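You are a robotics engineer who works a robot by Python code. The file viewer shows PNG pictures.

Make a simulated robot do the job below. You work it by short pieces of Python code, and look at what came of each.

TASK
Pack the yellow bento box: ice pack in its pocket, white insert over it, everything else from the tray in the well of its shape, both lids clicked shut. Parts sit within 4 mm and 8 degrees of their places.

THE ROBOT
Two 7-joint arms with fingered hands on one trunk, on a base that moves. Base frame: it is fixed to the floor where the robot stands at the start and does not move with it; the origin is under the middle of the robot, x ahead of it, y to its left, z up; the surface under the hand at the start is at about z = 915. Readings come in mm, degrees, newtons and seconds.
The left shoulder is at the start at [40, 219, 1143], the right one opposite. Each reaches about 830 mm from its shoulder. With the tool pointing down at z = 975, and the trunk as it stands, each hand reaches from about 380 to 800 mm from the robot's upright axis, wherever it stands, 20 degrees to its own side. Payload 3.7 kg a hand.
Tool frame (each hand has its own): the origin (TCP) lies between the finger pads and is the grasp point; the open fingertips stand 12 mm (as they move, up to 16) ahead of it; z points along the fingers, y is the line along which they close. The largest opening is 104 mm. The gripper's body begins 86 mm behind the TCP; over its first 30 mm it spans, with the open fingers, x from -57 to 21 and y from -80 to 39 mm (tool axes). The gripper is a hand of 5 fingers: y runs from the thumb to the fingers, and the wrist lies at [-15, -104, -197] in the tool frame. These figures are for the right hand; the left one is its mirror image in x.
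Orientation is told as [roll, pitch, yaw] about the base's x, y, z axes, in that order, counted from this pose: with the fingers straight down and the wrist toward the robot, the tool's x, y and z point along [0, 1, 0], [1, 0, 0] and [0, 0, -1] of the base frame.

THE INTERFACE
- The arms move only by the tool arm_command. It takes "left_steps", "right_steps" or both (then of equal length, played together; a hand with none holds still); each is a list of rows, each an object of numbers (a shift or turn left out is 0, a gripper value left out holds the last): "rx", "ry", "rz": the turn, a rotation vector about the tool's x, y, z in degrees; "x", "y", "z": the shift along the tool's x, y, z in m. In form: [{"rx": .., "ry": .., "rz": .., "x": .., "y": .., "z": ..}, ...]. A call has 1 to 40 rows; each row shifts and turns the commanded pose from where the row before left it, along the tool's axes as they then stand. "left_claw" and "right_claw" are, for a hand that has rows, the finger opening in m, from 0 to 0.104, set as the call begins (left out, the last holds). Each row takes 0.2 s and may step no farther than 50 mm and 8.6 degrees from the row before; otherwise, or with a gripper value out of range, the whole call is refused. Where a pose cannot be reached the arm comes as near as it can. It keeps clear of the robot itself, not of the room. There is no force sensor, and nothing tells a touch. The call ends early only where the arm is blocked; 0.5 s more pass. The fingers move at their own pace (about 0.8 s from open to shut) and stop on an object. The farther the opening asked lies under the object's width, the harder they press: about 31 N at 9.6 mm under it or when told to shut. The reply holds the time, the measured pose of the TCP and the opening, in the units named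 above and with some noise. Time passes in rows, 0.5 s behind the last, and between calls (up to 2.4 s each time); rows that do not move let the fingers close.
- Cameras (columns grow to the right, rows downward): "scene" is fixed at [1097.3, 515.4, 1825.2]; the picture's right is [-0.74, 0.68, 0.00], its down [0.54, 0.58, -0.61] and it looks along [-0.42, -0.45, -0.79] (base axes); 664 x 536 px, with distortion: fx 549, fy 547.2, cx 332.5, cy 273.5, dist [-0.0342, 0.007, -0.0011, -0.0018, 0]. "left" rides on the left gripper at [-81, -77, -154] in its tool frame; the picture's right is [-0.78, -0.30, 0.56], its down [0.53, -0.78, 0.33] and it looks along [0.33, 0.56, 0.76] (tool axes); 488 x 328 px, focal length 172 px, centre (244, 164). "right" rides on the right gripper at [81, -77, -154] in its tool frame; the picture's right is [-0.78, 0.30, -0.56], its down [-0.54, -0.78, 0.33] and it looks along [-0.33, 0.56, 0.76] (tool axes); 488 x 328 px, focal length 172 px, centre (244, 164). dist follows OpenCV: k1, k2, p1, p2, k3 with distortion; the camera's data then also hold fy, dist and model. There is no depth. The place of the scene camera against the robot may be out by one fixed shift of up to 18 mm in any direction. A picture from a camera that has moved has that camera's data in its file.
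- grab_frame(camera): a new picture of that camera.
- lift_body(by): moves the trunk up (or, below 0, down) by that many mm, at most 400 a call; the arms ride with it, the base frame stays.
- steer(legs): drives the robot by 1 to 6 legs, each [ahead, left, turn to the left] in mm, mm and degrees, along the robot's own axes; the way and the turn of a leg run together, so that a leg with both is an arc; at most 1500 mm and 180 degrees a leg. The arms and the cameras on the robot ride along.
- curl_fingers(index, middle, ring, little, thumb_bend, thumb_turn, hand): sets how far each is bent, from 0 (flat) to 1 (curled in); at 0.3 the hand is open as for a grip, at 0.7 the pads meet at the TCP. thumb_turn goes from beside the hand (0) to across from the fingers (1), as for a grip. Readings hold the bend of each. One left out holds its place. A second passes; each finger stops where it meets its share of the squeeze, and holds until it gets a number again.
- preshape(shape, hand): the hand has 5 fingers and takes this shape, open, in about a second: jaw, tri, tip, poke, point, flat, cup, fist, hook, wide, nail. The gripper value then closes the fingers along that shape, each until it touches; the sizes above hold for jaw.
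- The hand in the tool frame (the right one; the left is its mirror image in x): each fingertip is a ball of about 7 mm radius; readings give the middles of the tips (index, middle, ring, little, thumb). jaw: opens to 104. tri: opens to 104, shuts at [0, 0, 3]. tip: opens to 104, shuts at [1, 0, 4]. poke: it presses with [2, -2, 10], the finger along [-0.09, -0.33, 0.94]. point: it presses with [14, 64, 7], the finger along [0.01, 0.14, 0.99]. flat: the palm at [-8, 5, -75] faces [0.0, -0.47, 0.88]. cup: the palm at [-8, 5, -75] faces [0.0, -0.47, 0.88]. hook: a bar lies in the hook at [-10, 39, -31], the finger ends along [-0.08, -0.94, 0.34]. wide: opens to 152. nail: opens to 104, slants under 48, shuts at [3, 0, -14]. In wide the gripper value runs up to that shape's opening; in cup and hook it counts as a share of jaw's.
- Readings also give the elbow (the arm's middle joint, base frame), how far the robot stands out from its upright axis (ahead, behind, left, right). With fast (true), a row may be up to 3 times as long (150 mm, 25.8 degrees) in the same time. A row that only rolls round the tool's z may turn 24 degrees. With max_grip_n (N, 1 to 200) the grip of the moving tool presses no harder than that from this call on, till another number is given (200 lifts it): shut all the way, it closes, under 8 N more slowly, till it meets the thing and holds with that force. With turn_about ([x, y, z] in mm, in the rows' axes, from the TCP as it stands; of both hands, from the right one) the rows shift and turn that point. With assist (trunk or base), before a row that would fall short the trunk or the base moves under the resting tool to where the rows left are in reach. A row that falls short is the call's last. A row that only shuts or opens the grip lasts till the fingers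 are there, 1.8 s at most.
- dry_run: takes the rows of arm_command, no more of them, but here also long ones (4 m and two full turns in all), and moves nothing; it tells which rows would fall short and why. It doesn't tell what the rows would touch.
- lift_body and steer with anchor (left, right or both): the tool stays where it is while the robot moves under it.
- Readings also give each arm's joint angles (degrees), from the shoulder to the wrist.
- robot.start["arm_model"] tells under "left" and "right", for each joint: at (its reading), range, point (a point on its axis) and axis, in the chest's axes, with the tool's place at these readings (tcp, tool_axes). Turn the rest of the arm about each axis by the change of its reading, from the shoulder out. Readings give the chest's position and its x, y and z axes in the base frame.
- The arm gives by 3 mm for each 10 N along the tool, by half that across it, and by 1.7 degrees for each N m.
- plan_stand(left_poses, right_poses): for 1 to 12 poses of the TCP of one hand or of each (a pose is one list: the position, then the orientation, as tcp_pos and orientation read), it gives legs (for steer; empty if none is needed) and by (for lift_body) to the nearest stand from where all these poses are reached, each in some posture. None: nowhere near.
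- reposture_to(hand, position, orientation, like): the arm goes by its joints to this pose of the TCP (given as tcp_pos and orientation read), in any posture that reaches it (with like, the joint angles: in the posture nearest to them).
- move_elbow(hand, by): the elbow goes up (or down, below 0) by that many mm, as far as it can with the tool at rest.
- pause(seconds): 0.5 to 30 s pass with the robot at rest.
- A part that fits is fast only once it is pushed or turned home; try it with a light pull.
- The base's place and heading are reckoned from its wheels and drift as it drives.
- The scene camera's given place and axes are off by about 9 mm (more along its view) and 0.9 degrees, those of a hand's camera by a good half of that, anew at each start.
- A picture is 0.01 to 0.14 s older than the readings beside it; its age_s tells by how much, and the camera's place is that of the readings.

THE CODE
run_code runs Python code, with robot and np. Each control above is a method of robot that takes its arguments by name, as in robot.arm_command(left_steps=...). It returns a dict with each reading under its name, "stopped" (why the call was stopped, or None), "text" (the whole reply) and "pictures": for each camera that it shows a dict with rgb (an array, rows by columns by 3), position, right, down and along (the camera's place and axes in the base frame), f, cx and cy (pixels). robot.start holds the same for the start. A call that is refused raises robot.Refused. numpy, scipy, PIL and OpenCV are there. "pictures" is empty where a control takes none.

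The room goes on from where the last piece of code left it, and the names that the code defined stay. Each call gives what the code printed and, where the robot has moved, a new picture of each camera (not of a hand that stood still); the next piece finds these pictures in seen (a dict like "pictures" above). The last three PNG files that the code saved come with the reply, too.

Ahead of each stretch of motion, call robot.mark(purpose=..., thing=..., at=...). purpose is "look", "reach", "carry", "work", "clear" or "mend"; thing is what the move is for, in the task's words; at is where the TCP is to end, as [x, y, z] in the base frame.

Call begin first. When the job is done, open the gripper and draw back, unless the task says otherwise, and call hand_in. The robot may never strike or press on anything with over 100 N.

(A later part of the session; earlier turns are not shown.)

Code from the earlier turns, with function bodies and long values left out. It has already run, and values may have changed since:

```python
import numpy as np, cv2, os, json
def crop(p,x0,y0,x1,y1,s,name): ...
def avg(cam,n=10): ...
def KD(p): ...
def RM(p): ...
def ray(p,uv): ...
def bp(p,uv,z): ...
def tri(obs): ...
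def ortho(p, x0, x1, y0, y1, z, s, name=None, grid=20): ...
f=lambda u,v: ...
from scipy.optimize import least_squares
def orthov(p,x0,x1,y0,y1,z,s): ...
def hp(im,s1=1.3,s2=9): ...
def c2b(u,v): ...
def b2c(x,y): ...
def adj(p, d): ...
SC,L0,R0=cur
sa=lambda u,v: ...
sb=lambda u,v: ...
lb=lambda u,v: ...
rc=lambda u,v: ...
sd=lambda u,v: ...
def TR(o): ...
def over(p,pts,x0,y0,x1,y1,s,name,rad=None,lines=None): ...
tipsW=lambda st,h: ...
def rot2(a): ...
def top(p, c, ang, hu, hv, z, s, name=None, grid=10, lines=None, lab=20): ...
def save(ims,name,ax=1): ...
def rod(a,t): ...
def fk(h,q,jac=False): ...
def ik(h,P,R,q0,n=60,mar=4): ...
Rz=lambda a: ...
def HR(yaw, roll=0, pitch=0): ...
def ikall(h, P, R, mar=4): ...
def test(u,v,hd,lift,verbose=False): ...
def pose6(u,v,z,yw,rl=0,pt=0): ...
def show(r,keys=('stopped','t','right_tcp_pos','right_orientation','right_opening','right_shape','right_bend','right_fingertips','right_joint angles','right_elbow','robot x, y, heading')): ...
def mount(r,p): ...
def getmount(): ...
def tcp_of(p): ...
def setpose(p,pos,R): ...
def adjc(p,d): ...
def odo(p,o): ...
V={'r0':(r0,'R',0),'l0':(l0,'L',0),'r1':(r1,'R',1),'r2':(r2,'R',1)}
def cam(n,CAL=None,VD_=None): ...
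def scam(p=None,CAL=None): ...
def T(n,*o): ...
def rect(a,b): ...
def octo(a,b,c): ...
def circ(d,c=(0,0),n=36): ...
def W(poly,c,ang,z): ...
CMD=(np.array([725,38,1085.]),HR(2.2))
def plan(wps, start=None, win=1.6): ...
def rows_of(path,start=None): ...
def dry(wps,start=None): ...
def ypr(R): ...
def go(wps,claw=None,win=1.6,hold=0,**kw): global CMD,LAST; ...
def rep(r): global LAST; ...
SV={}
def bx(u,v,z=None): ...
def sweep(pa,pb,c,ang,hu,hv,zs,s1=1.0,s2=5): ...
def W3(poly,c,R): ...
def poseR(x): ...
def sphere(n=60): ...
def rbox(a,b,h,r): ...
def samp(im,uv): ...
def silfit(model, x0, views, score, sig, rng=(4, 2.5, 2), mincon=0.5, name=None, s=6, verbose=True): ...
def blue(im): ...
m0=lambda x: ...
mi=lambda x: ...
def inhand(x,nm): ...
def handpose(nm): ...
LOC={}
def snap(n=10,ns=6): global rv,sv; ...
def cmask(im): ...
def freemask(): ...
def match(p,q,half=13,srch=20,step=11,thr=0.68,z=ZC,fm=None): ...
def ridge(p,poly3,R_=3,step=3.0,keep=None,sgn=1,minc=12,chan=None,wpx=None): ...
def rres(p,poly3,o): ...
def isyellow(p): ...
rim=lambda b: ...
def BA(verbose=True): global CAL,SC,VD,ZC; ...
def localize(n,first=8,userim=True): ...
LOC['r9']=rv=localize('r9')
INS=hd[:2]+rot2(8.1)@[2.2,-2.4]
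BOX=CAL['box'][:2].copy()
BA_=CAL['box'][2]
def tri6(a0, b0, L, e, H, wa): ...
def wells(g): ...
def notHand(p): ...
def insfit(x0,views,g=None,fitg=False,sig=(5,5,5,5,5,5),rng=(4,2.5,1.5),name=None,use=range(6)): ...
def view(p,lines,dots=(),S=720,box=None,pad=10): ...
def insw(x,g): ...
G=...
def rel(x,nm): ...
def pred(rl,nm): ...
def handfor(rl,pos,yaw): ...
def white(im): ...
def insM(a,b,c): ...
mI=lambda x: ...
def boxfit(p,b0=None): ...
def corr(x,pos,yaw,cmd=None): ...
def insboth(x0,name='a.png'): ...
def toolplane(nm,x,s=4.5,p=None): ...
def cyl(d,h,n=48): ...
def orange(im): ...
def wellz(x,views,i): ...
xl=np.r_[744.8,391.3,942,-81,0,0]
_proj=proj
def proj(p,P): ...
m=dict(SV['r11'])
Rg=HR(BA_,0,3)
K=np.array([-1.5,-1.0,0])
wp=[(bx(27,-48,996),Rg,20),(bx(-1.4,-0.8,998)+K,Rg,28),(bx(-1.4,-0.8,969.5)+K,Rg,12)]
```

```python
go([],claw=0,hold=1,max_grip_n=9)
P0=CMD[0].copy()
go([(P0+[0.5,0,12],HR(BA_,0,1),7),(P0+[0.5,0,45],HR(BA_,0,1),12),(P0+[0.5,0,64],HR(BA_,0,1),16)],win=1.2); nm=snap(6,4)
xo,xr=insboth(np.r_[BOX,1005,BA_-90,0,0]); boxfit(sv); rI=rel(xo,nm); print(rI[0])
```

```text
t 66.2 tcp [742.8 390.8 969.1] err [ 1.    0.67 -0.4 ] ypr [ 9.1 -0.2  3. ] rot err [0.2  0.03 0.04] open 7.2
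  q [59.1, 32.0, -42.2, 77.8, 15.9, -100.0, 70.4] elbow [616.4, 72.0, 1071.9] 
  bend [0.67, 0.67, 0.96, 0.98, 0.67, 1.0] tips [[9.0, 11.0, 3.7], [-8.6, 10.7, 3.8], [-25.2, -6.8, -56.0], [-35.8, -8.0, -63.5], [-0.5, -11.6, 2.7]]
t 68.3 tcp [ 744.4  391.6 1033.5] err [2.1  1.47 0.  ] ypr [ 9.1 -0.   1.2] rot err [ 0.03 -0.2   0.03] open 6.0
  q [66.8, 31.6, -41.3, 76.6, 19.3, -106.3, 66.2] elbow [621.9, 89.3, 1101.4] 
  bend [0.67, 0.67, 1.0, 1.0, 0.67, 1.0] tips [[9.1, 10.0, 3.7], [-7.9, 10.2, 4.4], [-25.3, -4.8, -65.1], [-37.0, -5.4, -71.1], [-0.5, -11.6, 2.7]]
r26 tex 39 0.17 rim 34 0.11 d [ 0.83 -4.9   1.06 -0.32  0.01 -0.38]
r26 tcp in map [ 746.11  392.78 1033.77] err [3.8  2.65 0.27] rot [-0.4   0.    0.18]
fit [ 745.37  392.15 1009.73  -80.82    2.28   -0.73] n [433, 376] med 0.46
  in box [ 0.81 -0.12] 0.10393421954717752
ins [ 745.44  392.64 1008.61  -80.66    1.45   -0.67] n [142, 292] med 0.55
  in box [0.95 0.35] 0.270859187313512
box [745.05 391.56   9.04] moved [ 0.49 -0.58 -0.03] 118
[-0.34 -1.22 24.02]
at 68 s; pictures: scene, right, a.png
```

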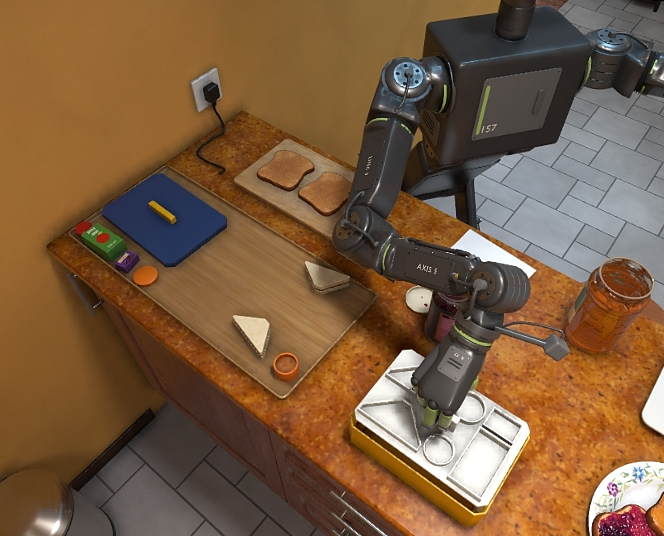

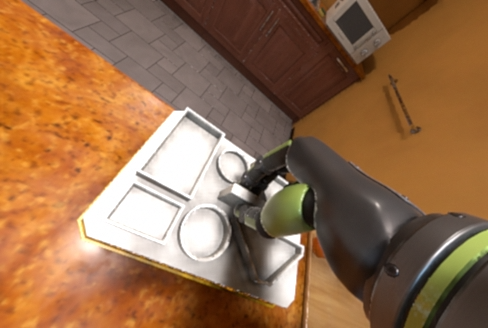

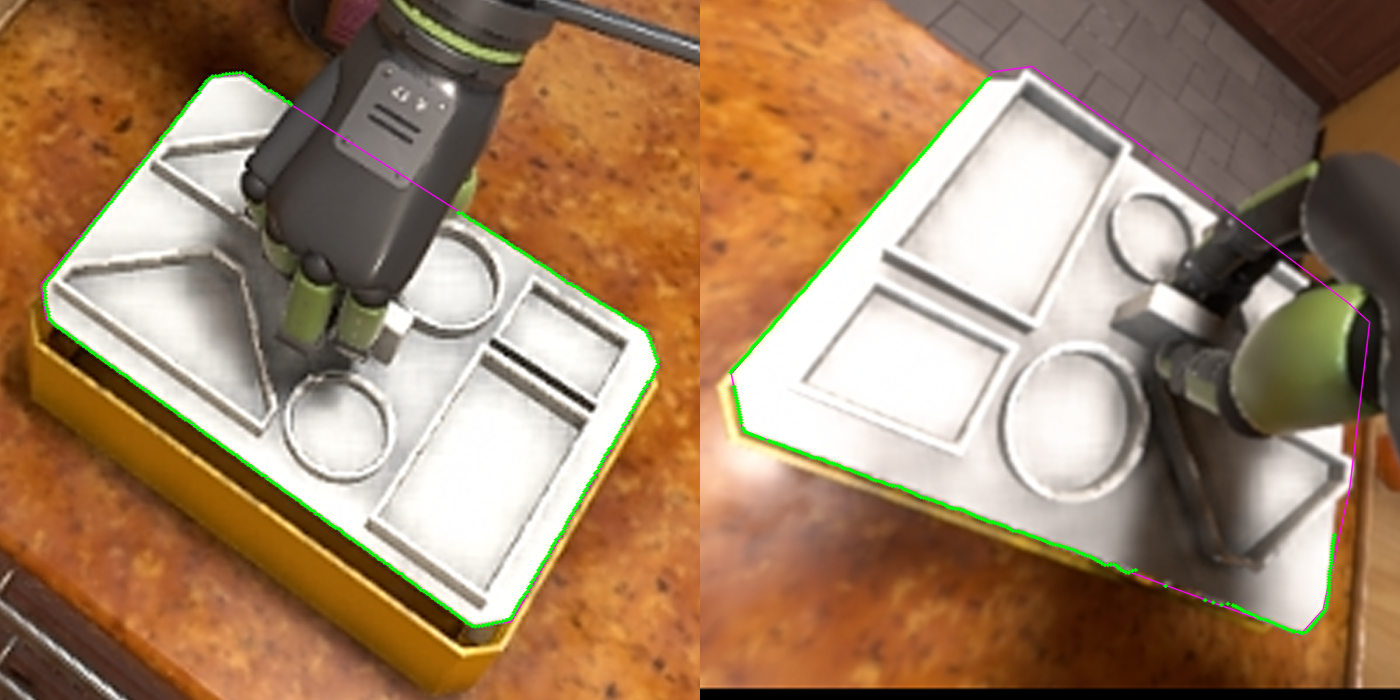

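```python
xa=(xo+xr)/2; rI=rel(xa,nm)
Ph,Rh=handfor(rI,[*INS,921.8],8.5); Ph=Ph+[1,1,0]; print(Ph,ypr(Rh))
robot.mark(purpose='mend',thing='white insert',at=list(Ph))
wp=[([780,200,1040],HR(18),40,7),([790,-70,1030],HR(88),42,7.5),(Ph+[0,0,55],Rh,35),(Ph+[0,0,8],Rh,22),(Ph,Rh,6)]
go(wp); nm=snap(6,10)
xI=insfit(pred(rI,nm),[rv,sv],rng=(6,4,2.5,1.5),name='a.png')
crop(sv,375,390,500,495,10,'b.png'); boxfit(sv);
```

```text
[ 781.4  -131.78  946.36] [98.49 -0.3  -0.93]
t 73.0 tcp [ 782.4 -134.8  947.4] err [ 1.   -3.02  1.04] ypr [98.5 -0.2 -0.8] rot err [ 0.14 -0.08  0.01] open 7.8
  q [76.5, 120.9, -96.7, 84.0, 137.3, -67.4, -88.4] elbow [549.4, -325.2, 1231.2] 
  bend [0.69, 0.69, 1.0, 1.0, 0.67, 1.0] tips [[8.2, 9.0, 3.6], [-8.8, 9.1, 2.7], [-25.3, -3.9, -64.9], [-37.0, -5.4, -71.1], [0.7, -13.5, 2.4]]
r27 tex 212 0.17 rim 145 0.09 d [-1.14 -0.85 -2.47  0.    0.08  0.08]
r27 tcp in map [ 781.9  -135.31  947.91] err [ 0.5  -3.53  1.54] rot [ 0.12 -0.08 -0.17]
ins [ 782.1  -136.9   921.79    5.85   -0.1     0.16] n [238, 241] med 0.38
box [744.72 391.98   9.03] moved [ 0.16 -0.16 -0.04] 237
at 73 s; pictures: scene, right, a.png, b.png
```

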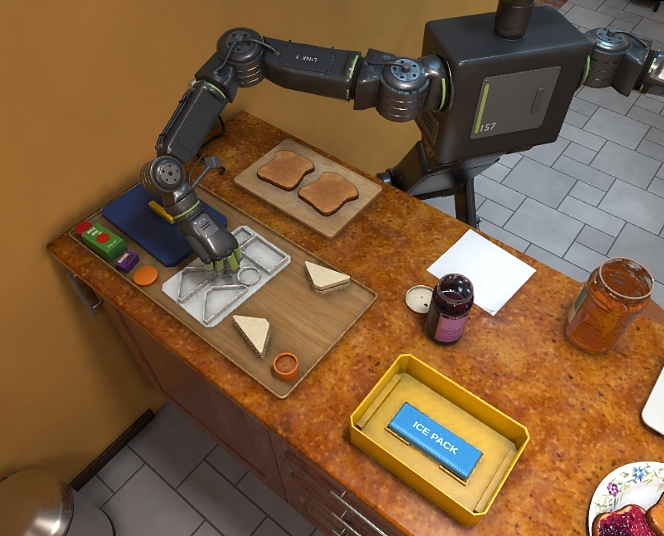

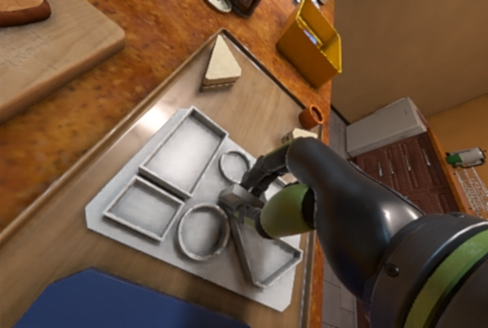

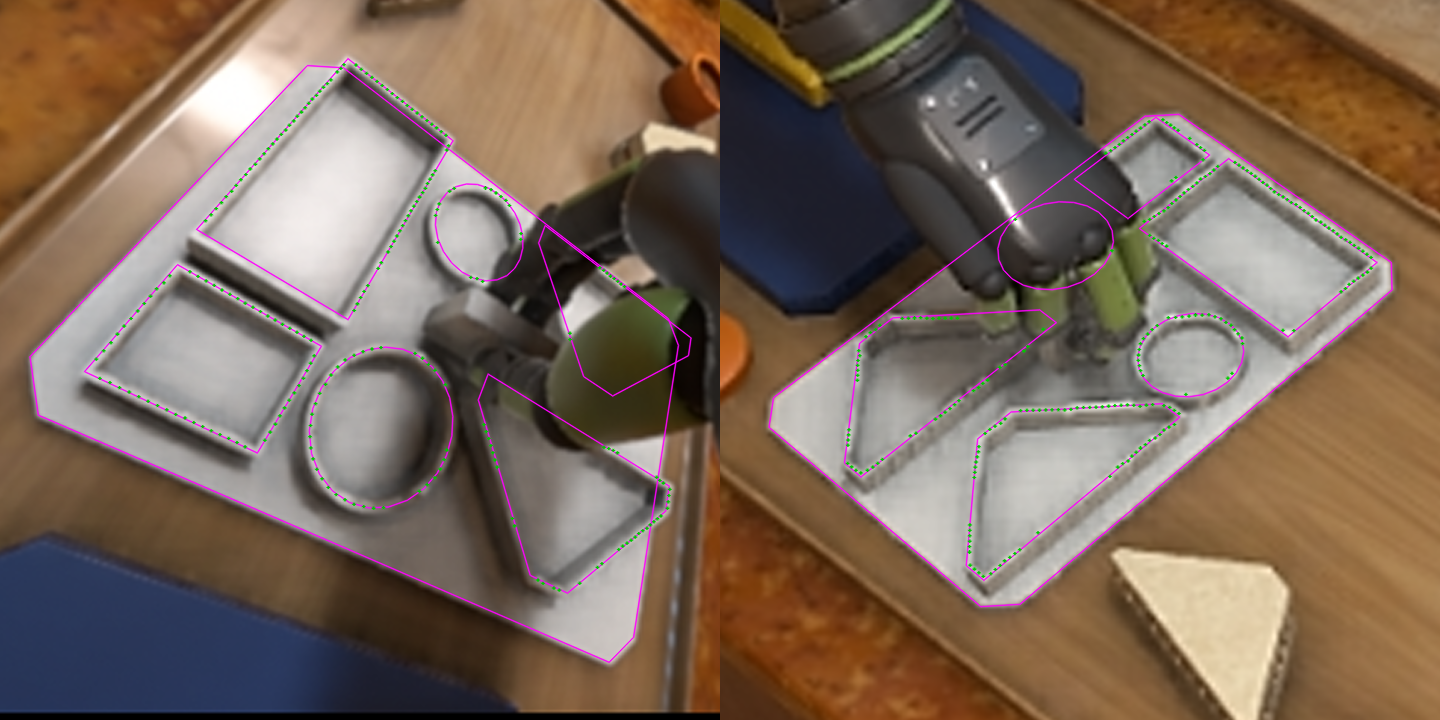

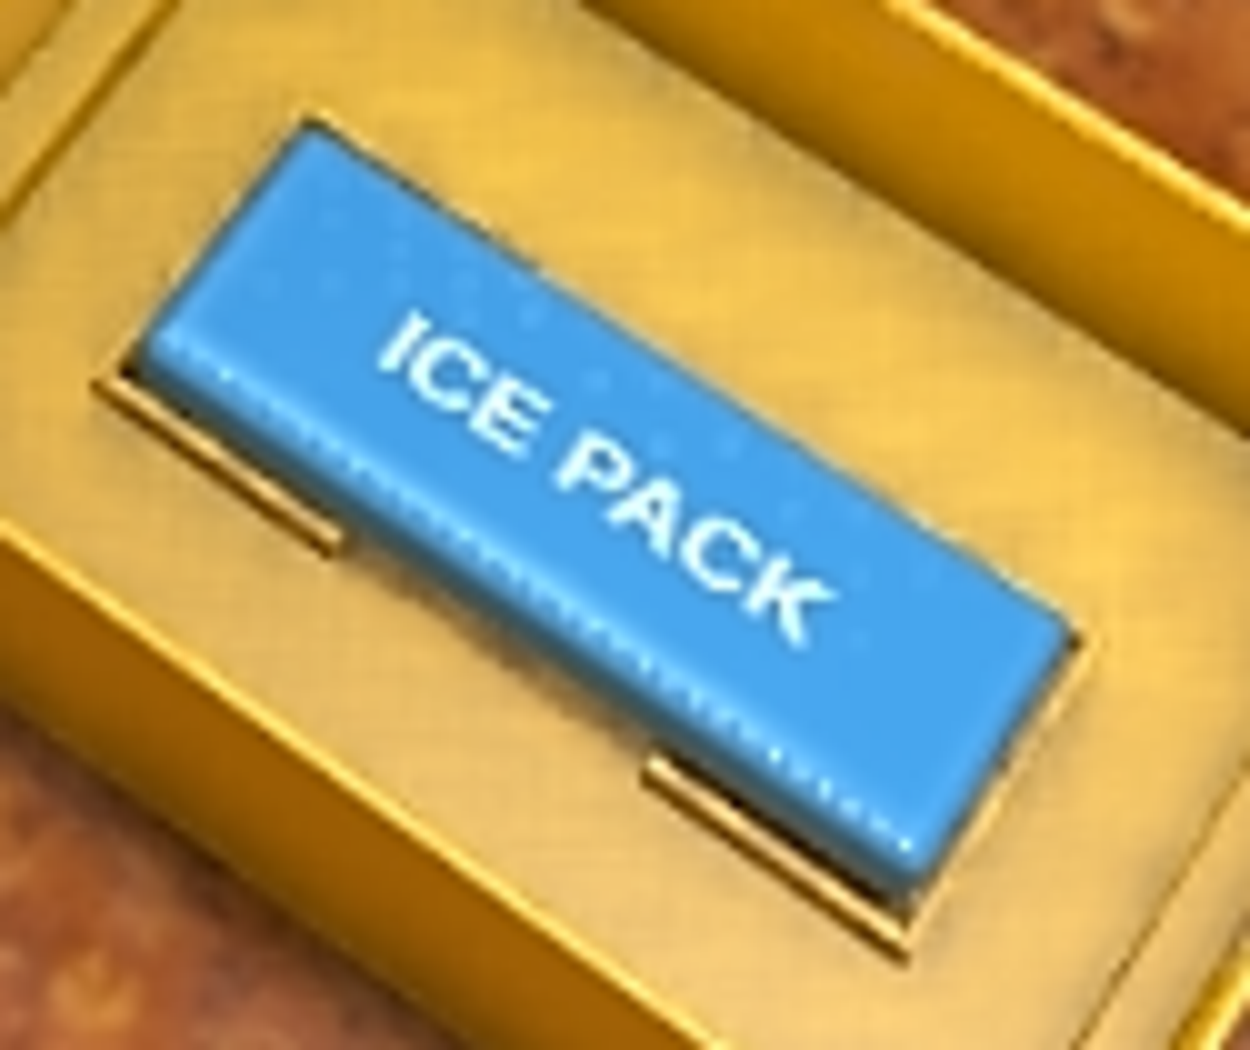

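```python
P0=CMD[0].copy()
go([],claw=30,hold=1)
robot.mark(purpose='mend',thing='ice pack',at=list(bx(0,-8,934)))
K=np.array([-2.0,-1.0,0])
wp=[(P0+[0,0,50],CMD[1],30),([775,200,1020],HR(30),46),(bx(0,-12,1015)+K,HR(BA_),42),(bx(0,-8,958)+K,HR(BA_),25)]
go(wp,claw=70); nm=snap()
over(rv,tipsW(LAST,'right'),120,110,330,290,6,'a.png',7);
print('text',[sweep(sv,rv,bx(0,v),BA_,10,7,np.arange(925,950,.25)) for v in (22,30,38)])
x4=silfit(mi,[*BOX,929,10,0,-5],[(SV['r27'],None,1),(rv,lambda q:q[0]<236,1)],blue,[5,5,5,3,5,8],name='b.png')
```

```text
t 74.5 tcp [ 783.2 -132.9  945.7] err [ 1.8  -1.12 -0.66] ypr [98.4 -0.1 -1.1] rot err [-0.14 -0.22 -0.08] open 31.4
  q [76.6, 120.8, -96.9, 84.1, 137.2, -67.1, -88.4] elbow [547.5, -323.5, 1231.4] 
  bend [0.59, 0.59, 0.96, 0.97, 0.58, 1.0] tips [[8.6, 21.7, 3.8], [-8.9, 22.5, 3.5], [-25.1, -7.5, -57.2], [-37.2, -7.2, -62.9], [0.4, -24.5, 2.6]]
t 78.8 tcp [747.  383.3 958.4] err [3.18 0.06 0.4 ] ypr [ 9.1  0.2 -0.2] rot err [-0.23  0.17  0.03] open 69.7
  q [59.3, 33.5, -43.1, 76.7, 20.1, -99.2, 70.4] elbow [625.7, 70.6, 1072.4] 
  bend [0.43, 0.43, 0.95, 0.96, 0.43, 0.99] tips [[8.1, 42.6, 3.9], [-8.9, 42.1, 3.6], [-25.4, -6.7, -55.2], [-36.1, -9.5, -61.6], [0.2, -42.7, 3.6]]
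r28 tex 10 0.46 rim 144 0.22 d [-1.17  0.9  -0.16  0.18  0.54  0.37]
r28 tcp in map [745.6  384.24 958.42] err [1.79 1.   0.42] rot [-0.28 -0.5  -0.27]
text [(np.float64(936.0), np.float64(0.88)), (np.float64(936.0), np.float64(0.91)), (np.float64(936.0), np.float64(0.9))]
fit [744.68 391.53 929.88  10.    -0.33  -9.81] n [243, 197] med 0.23
at 79 s; pictures: scene, right, a.png, b.png
```

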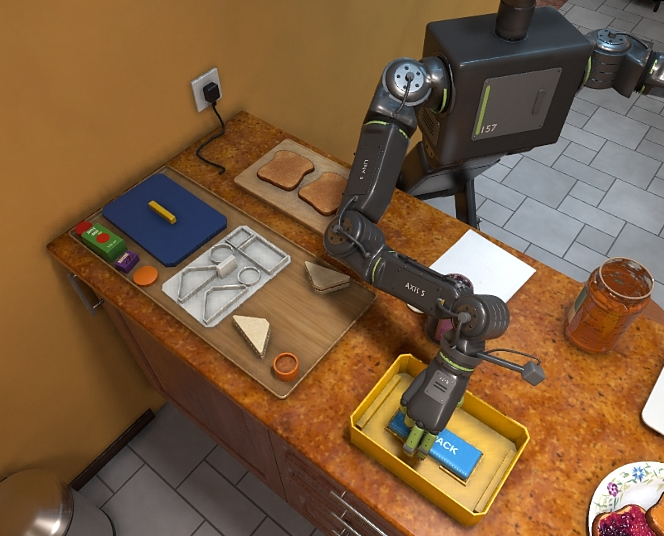

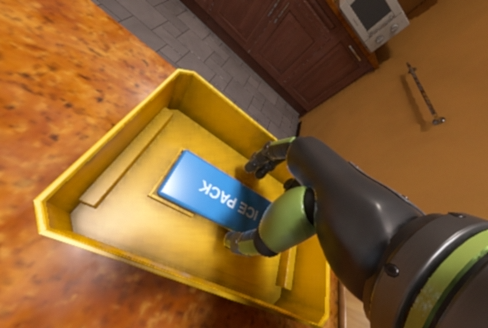

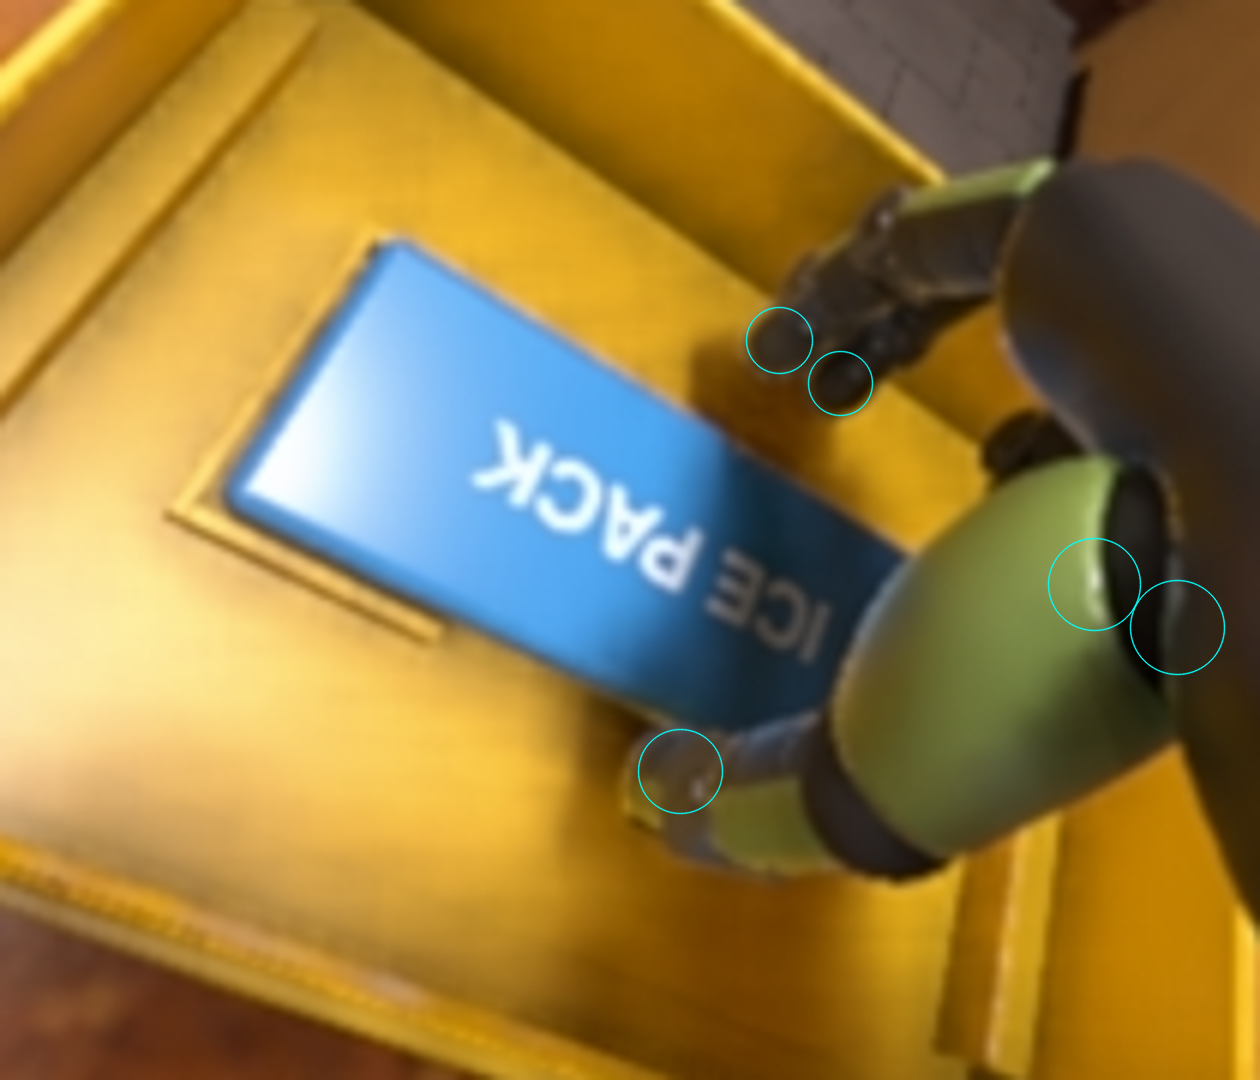

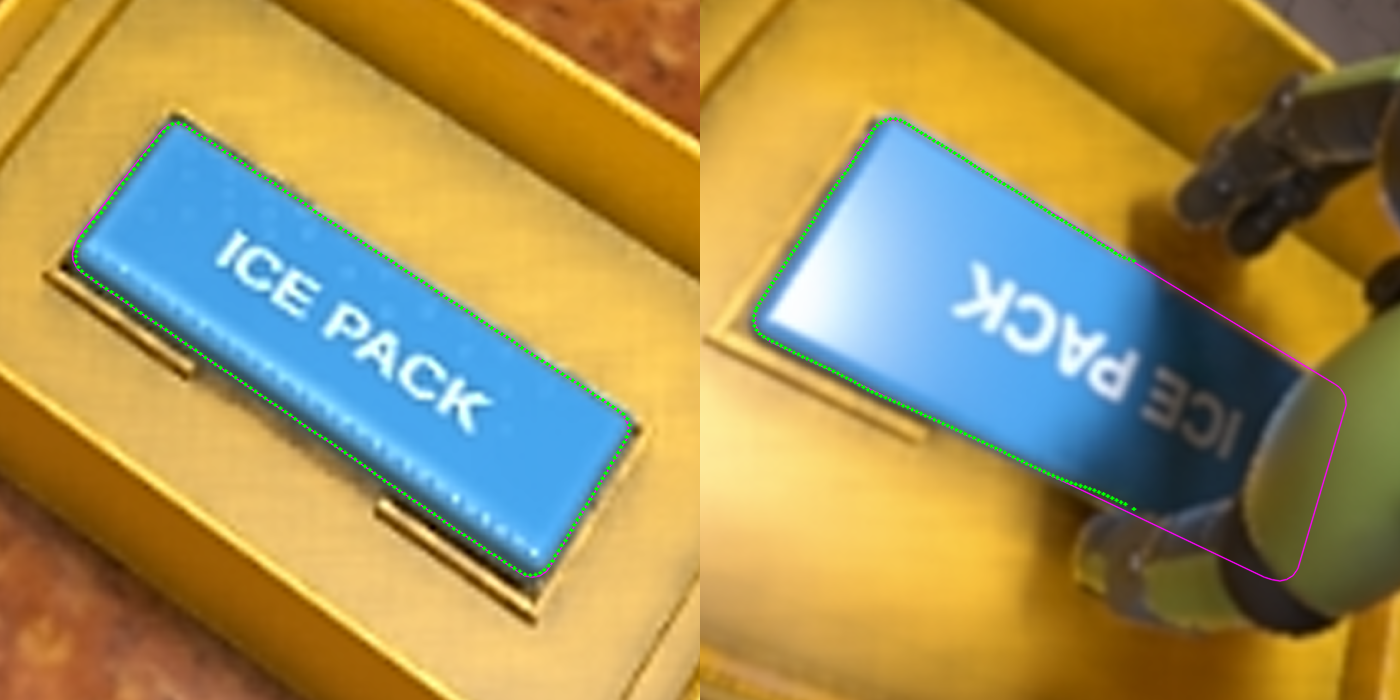

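```python
K=np.array([-2.0,-1.0,0])
wp=[(bx(-2,-48,952)+K,HR(BA_),22),(bx(-3,-48,940.8)+K,HR(BA_),9),(bx(-11,-48,940.8)+K,HR(BA_),3)]
go(wp,win=1); nm=snap(); print('tcp in box',rot2(-BA_)@(handpose(nm)[0][:2]-BOX))
print('text',[sweep(sv,rv,bx(0,v),BA_,10,7,np.arange(925,950,.25)) for v in (22,30,38)])
x4=silfit(mi,[*BOX,928,9.5,0,-4],[(sv,None,1),(rv,lambda q:q[0]<236,1)],blue,[5,5,5,3,5,8],name='b.png'); boxfit(sv);
```

```text
t 80.5 tcp [741.3 341.1 939.8] err [ 2.04 -0.91 -1.  ] ypr [ 9.2  0.2 -0.1] rot err [-0.21  0.07  0.13] open 70.2
  q [51.9, 39.7, -40.6, 87.5, 21.4, -100.7, 73.0] elbow [633.1, 25.7, 1055.6] 
  bend [0.43, 0.43, 0.95, 0.96, 0.43, 0.99] tips [[7.6, 43.1, 4.1], [-7.9, 42.9, 3.2], [-25.4, -6.7, -55.2], [-36.1, -9.5, -61.6], [0.2, -42.7, 3.6]]
r29 tex 0  rim 157 0.11 d [ 0.9  -1.48  0.93 -0.18 -0.3  -0.25]
r29 tcp in map [742.52 342.9  939.81] err [ 3.26  0.9  -0.99] rot [-0.2   0.35  0.3 ]
tcp in box [ -9.77 -48.3 ]
text [(np.float64(933.25), np.float64(0.96)), (np.float64(933.25), np.float64(0.98)), (np.float64(933.25), np.float64(0.97))]
fit [744.89 390.84 927.8    9.08   0.87   5.97] n [174, 267] med 0.42
box [744.79 391.99   9.05] moved [ 0.24 -0.16 -0.03] 215
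at 80 s; pictures: scene, right, b.png
```

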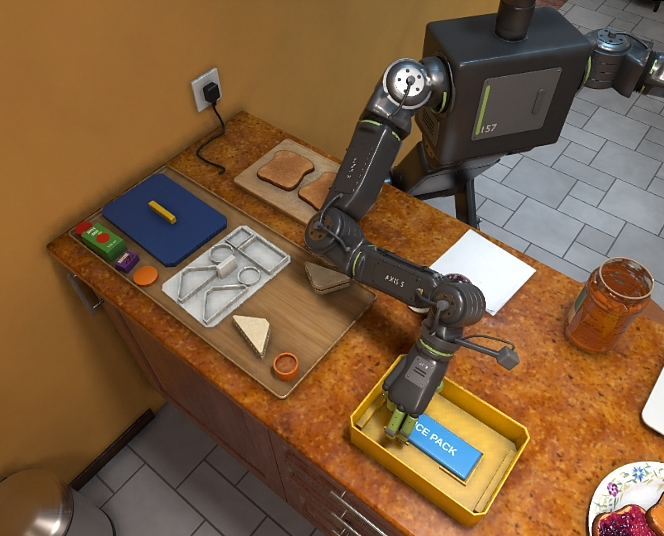

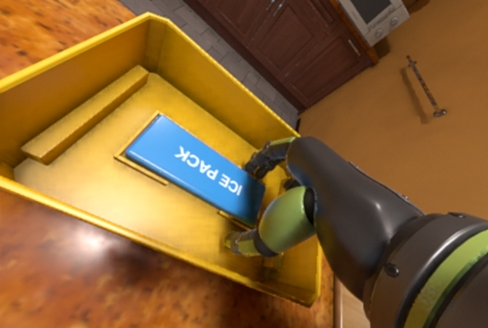

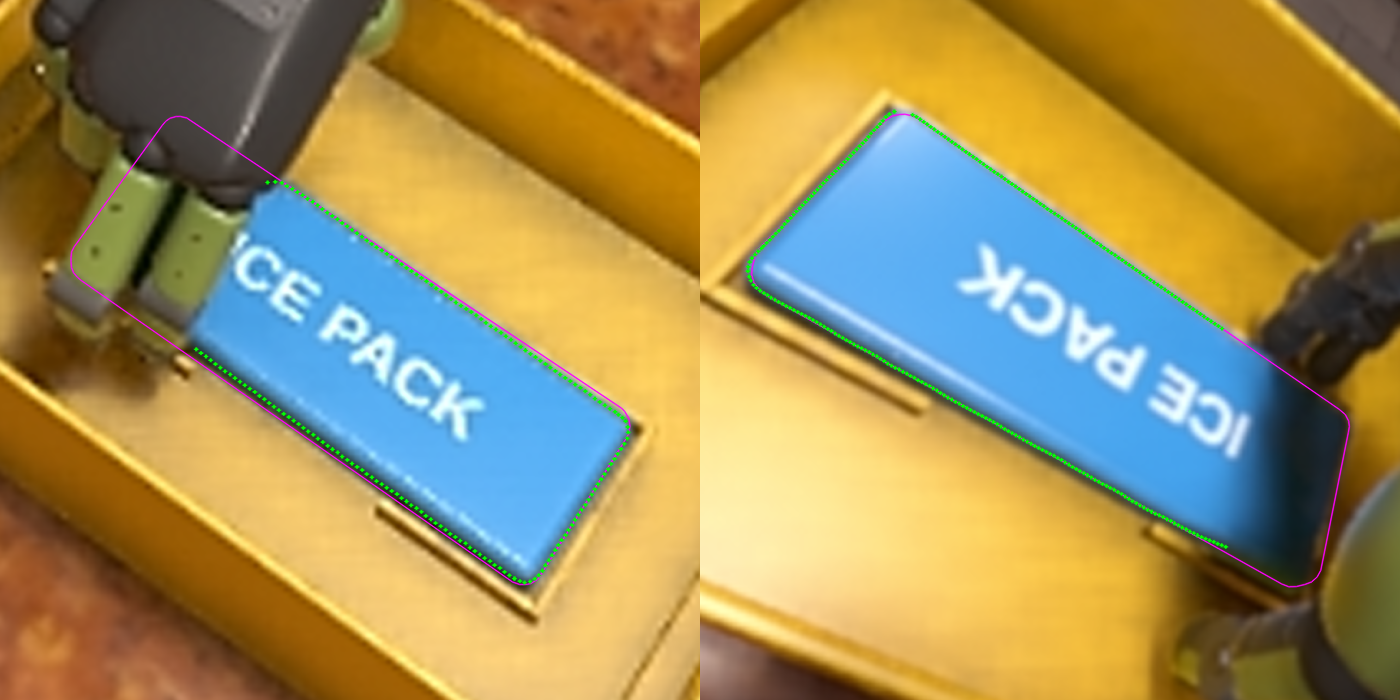

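```python
from scipy.optimize import minimize
def planefit(pa,pb,c,ang,hu,hv,x0):
    U,Vv=np.meshgrid(np.arange(-hu,hu,.5),np.arange(-hv,hv,.5),indexing='ij'); XY=np.c_[U.ravel(),Vv.ravel()]@rot2(ang).T+c
    Ga,Gb=[hp(p['rgb'][...,[0,0,0]],0.6,4) for p in (pa,pb)]
    def f(x):
        P=np.c_[XY,x[0]+np.tan(np.radians(x[1]))*U.ravel()+np.tan(np.radians(x[2]))*Vv.ravel()]
        return -np.corrcoef(samp(Ga,proj(pa,P)),samp(Gb,proj(pb,P)))[0,1]
    s=minimize(f,x0,method='Nelder-Mead',options=dict(initial_simplex=np.array(x0)+np.r_[np.zeros((1,3)),np.diag([1,3,1])])); return s.x,-s.fun
print('now',planefit(sv,rv,bx(0,12),BA_,11,32,[933,0,0]))
print('before',planefit(SV['r27'],LOC['r28'],bx(0,20),BA_,11,24,[936,0,0]))
print('on tray',planefit(SC,cam('r2'),np.array([739.7,50]),3,11,42,[933,0,0]))
crop(rv,90,90,300,260,6,'a.png')
```

```text
now (array([933.46,   1.56,  -0.36]), np.float64(0.947971839999207))
before (array([936.22,  11.39,   0.54]), np.float64(0.9281035389481267))
on tray (array([933.54,   4.33,   0.25]), np.float64(0.9628116671943674))
at 80 s; pictures: a.png
```

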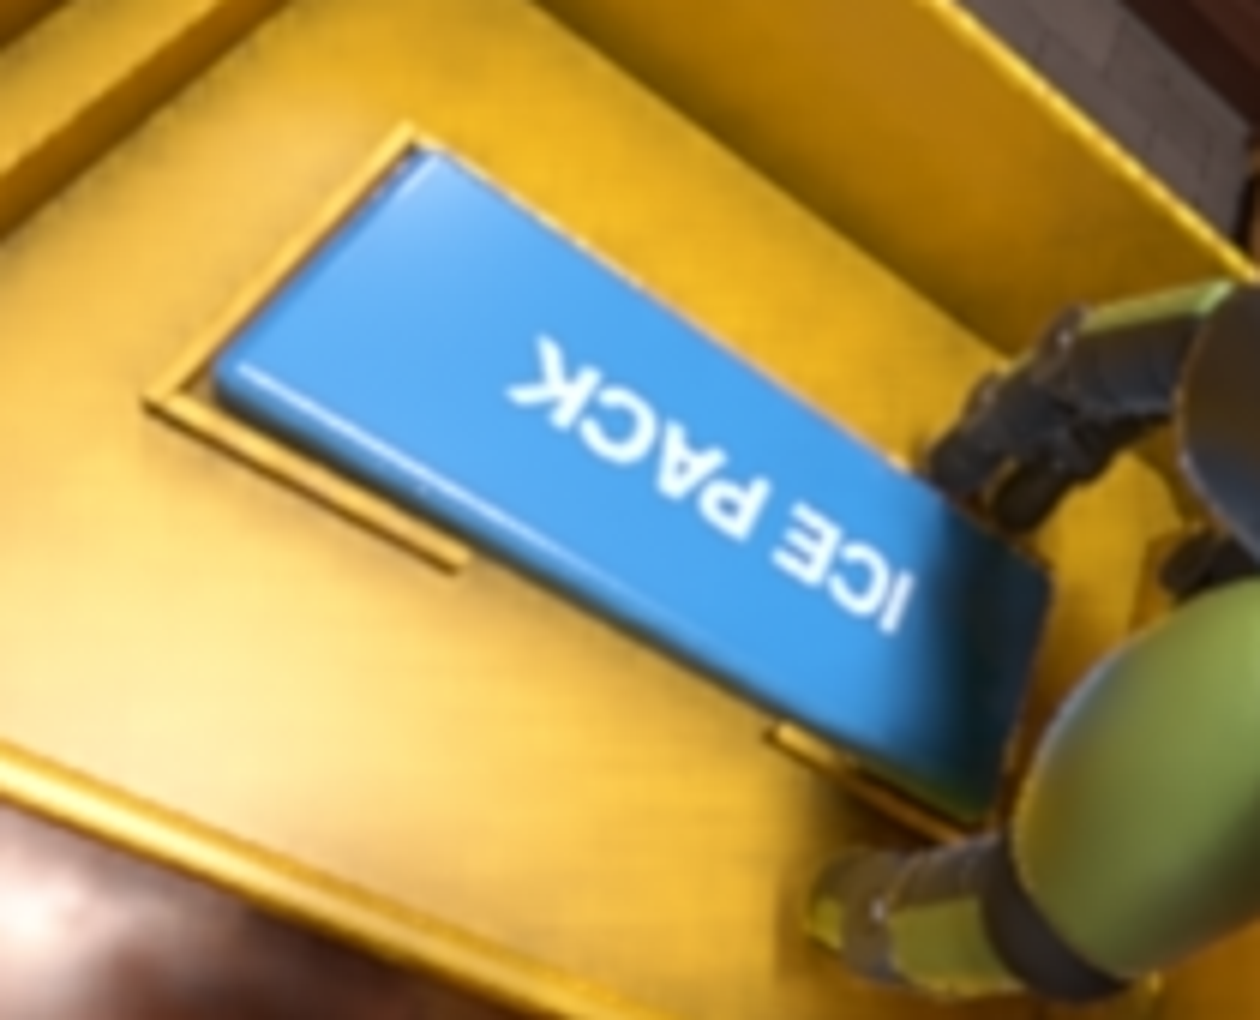

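```python
xI=insfit(xI,[sv],rng=(4,2.5,1.5),sig=(5,5,.01,5,.01,.01))
P0=CMD[0].copy(); Pg=np.r_[xI[:2]+[0.5,-0.5],948]; Rg=HR(xI[3]+90)
robot.mark(purpose='reach',thing='white insert',at=list(Pg))
wp=[(P0+[4,1,15],CMD[1],15),(P0+[6,1,72],HR(12),35),([775,100,1020],HR(50),46),(Pg+[0,0,55],Rg,44),(Pg+[0,0,25],Rg,25)]
go(wp); 
go([(Pg,Rg,11)],claw=30)
go([],claw=0,hold=1,max_grip_n=9)
robot.mark(purpose='carry',thing='white insert',at=list(bx(0,0,964)))
go([(Pg+[0,0,12],Rg,10),(Pg+[0,0,65],Rg,25)]); nm=snap(6,4)
xI=insfit(xI+[0,0,65,0,0,0],[rv,sv],rng=(6,4,2.5,1.5),name='a.png'); rI=rel(xI,nm); print(rI[0])
```

```text
ins [ 781.63 -137.16  921.79    5.84   -0.1     0.16] n [284] med 0.34
t 84.9 tcp [ 782.1 -137.1  971. ] err [-0.03  0.56 -2.  ] ypr [95.9 -0.1 -0.3] rot err [-0.31  0.07  0.06] open 70.1
  q [75.9, 123.4, -92.8, 85.7, 136.9, -68.7, -84.6] elbow [535.1, -329.0, 1238.8] 
  bend [0.43, 0.43, 0.95, 0.96, 0.43, 0.99] tips [[7.3, 42.0, 3.9], [-7.9, 42.9, 3.2], [-25.4, -6.7, -55.2], [-35.9, -8.7, -61.2], [0.2, -42.7, 3.6]]
t 86.2 tcp [ 783.4 -136.9  946.1] err [ 1.27  0.76 -1.9 ] ypr [95.9 -0.1 -0.3] rot err [-0.31  0.07  0.06] open 30.7
  q [77.7, 122.2, -97.5, 84.5, 137.3, -66.3, -87.1] elbow [541.4, -330.0, 1230.4] 
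  bend [0.59, 0.59, 0.95, 0.96, 0.59, 1.0] tips [[8.1, 21.0, 3.3], [-8.8, 22.2, 2.9], [-25.6, -6.6, -56.1], [-36.1, -8.3, -62.4], [-0.2, -21.5, 3.4]]
t 88.1 tcp [ 784.3 -137.   946.8] err [ 2.17  0.66 -1.2 ] ypr [95.9 -0.1 -0.2] rot err [-0.21  0.08  0.06] open 10.3
  q [77.7, 122.1, -97.5, 84.5, 137.3, -66.3, -87.1] elbow [541.4, -330.0, 1230.4] 
  bend [0.7, 0.7, 1.0, 1.0, 0.63, 1.0] tips [[8.3, 8.7, 4.3], [-8.5, 8.3, 3.2], [-25.2, -7.0, -61.9], [-35.7, -8.0, -66.8], [0.5, -15.0, 2.2]]
t 89.5 tcp [ 784.2 -139.1 1011. ] err [ 2.07 -1.44 -2.  ] ypr [95.9 -0.1 -0.3] rot err [-0.31  0.07  0.06] open 9.2
  q [74.2, 124.6, -85.3, 85.1, 136.3, -74.2, -81.2] elbow [529.0, -334.3, 1241.9] 
  bend [0.7, 0.7, 1.0, 1.0, 0.63, 1.0] tips [[9.2, 7.7, 3.8], [-7.5, 7.7, 4.5], [-25.4, -5.6, -65.0], [-36.9, -5.0, -71.5], [0.5, -15.0, 2.2]]
r30 tex 378 0.16 rim 166 0.16 d [-1.76  0.55 -2.87  0.01  0.02  0.09]
r30 tcp in map [ 783.31 -141.53 1011.8 ] err [ 1.18 -3.87 -1.2 ] rot [-0.32  0.08  0.  ]
ins [ 783.14 -145.17  986.25    6.24   -1.34    0.45] n [249, 269] med 0.38
[ 0.49 -3.46 25.57]
at 90 s; pictures: scene, right, a.png
```

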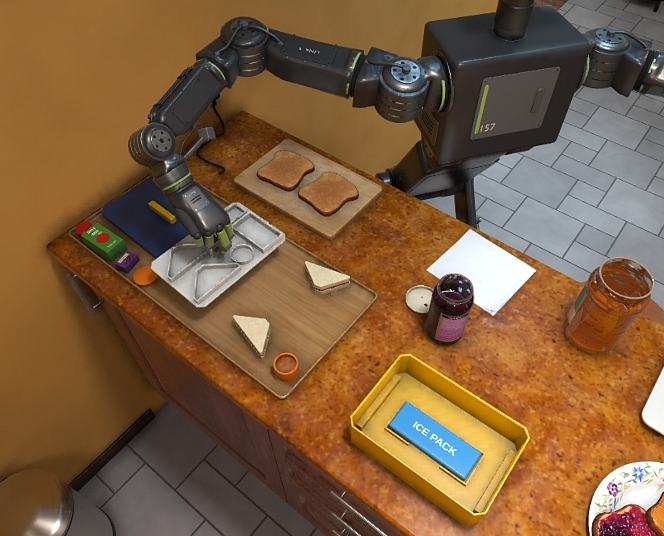

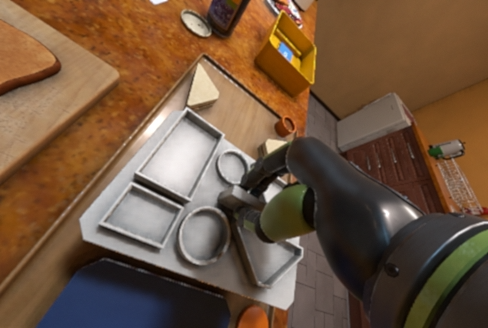

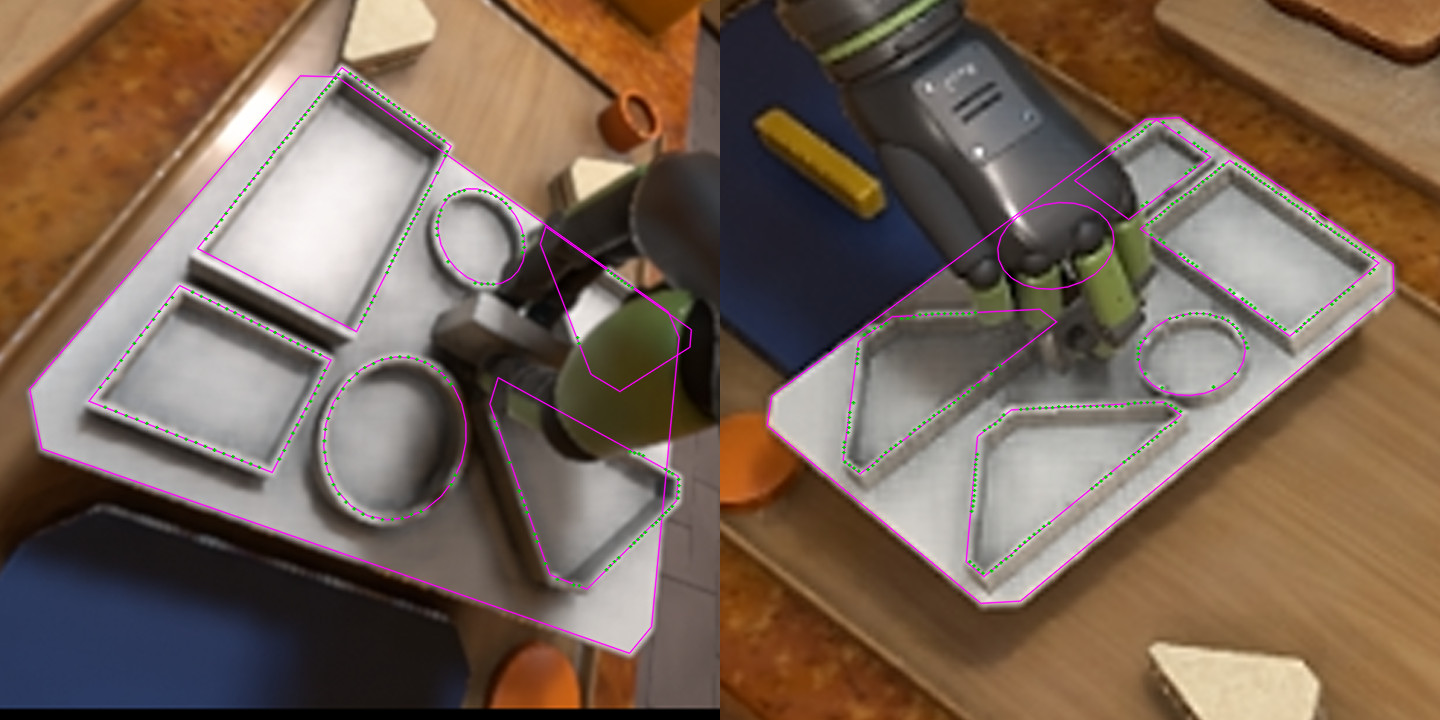

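```python
Ph,Rh=handfor(rI,[*BOX,994],BA_-90); Ph=Ph+[-2.5,-0.5,0]; print(Ph,ypr(Rh))
wp=[([790,-70,1035],HR(80),40,7),([780,200,1038],HR(18),42,7),(Ph+[0,-5,15],Rh,36),(Ph,Rh,12)]
go(wp); nm=snap(6,4)
xo,xr=insboth(pred(rI,nm))
```

```text
[ 745.08  391.76 1019.63] [8.67 0.33 1.03]
t 94.6 tcp [ 746.7  392.2 1016.4] err [ 1.62  0.44 -3.23] ypr [8.7 0.4 1. ] rot err [-0.07  0.02  0.03] open 9.3
  q [-64.6, 146.5, 47.1, 75.1, 78.6, -70.0, 96.0] elbow [627.0, 82.3, 1301.9] 
  bend [0.7, 0.7, 1.0, 1.0, 0.63, 1.0] tips [[8.4, 6.7, 5.1], [-9.2, 6.7, 2.4], [-25.4, -5.6, -65.0], [-36.9, -5.0, -71.5], [1.1, -14.4, 1.8]]
r31 tex 29 0.21 rim 55 0.09 d [-0.32 -0.79  3.06  0.   -0.39  0.07]
r31 tcp in map [ 749.15  392.98 1015.68] err [ 4.08  1.23 -3.95] rot [0.18 0.28 0.07]
fit [745.91 390.9  995.19 -82.32   2.14  -0.31] n [427, 367] med 0.86
  in box [ 1.14 -1.44] -1.3885259533516248
ins [745.12 392.   993.98 -82.27   0.55  -1.17] n [111, 294] med 0.55
  in box [ 0.53 -0.23] -1.3426697120245095
at 95 s; pictures: scene, right, a.png
```

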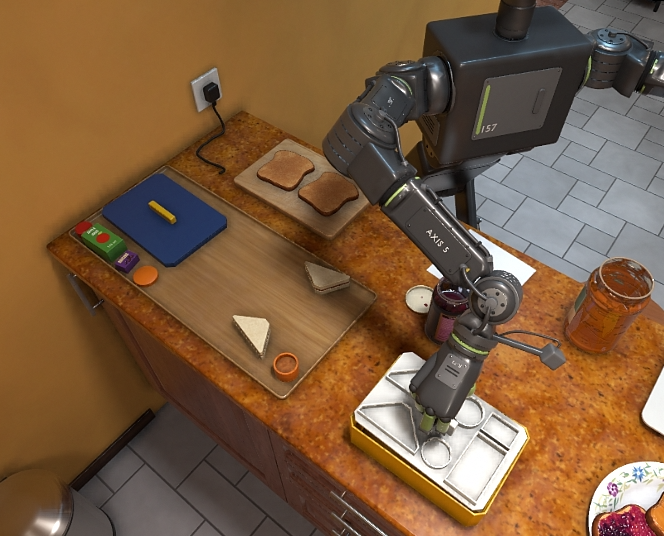

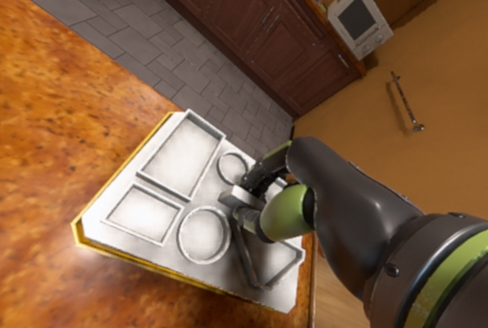

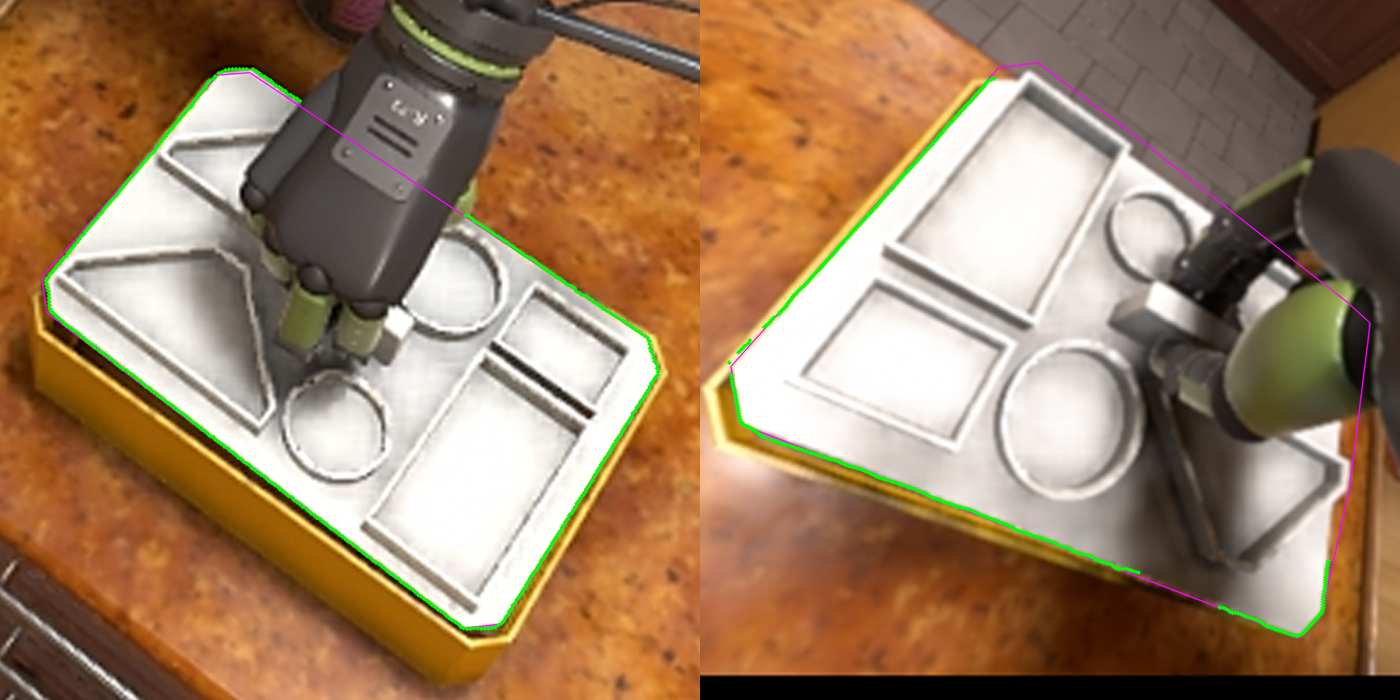

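```python
rv0=cam(nm,None,{})
x0=pred(rI,nm)
for q in (rv0,rv):
    a=silfit(mI,x0,[(sv,None,1),(q,lambda q:q[0]<200 or q[1]>270,1)],white,[5]*6); b=insfit(a,[q,sv],rng=(2.5,1.5))
    print('   ',rot2(-BA_)@(a[:2]-BOX),rot2(-BA_)@(b[:2]-BOX))
a=silfit(mI,x0,[(sv,None,1)],white,[5,5,.01,5,.01,.01]); print(x0,rot2(-BA_)@(a[:2]-BOX))
dry([(CMD[0]+[0,0,-60],HR(10,0,1),10)])
```

```text
fit [744.24 391.08 992.78 -82.23   0.77  -1.98] n [426, 383] med 0.48
ins [744.26 391.33 992.82 -82.14  -0.23  -1.36] n [177, 289] med 0.57
    [-0.48 -1.  ] [-0.42 -0.75]
fit [745.91 390.9  995.19 -82.32   2.14  -0.31] n [427, 367] med 0.86
ins [745.12 392.   993.98 -82.27   0.55  -1.17] n [111, 294] med 0.55
    [ 1.14 -1.44] [ 0.53 -0.23]
fit [742.98 390.55 990.06 -82.69  -0.19  -0.25] n [427] med 0.78
[746.01 392.94 990.06 -80.86  -0.25   0.22] [-1.81 -1.33]
8 rows; right hand would fall short: row 4, 6, 8 (row 4: joint 1, 2 at its end (1 is at the shoulder); short by 10.0 mm and 0.0 degrees; another posture of the arm reaches the last pose; with assist the robot looks for a place from which the rows are in reach)
right fingertips at the last pose, as now bent (base frame): [[751.0, 402.0, 955.0], [755.0, 384.0, 956.0], [744.0, 366.0, 1023.0], [746.0, 355.0, 1029.0], [731.0, 390.0, 956.0]]
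at 95 s; pictures: scene
```

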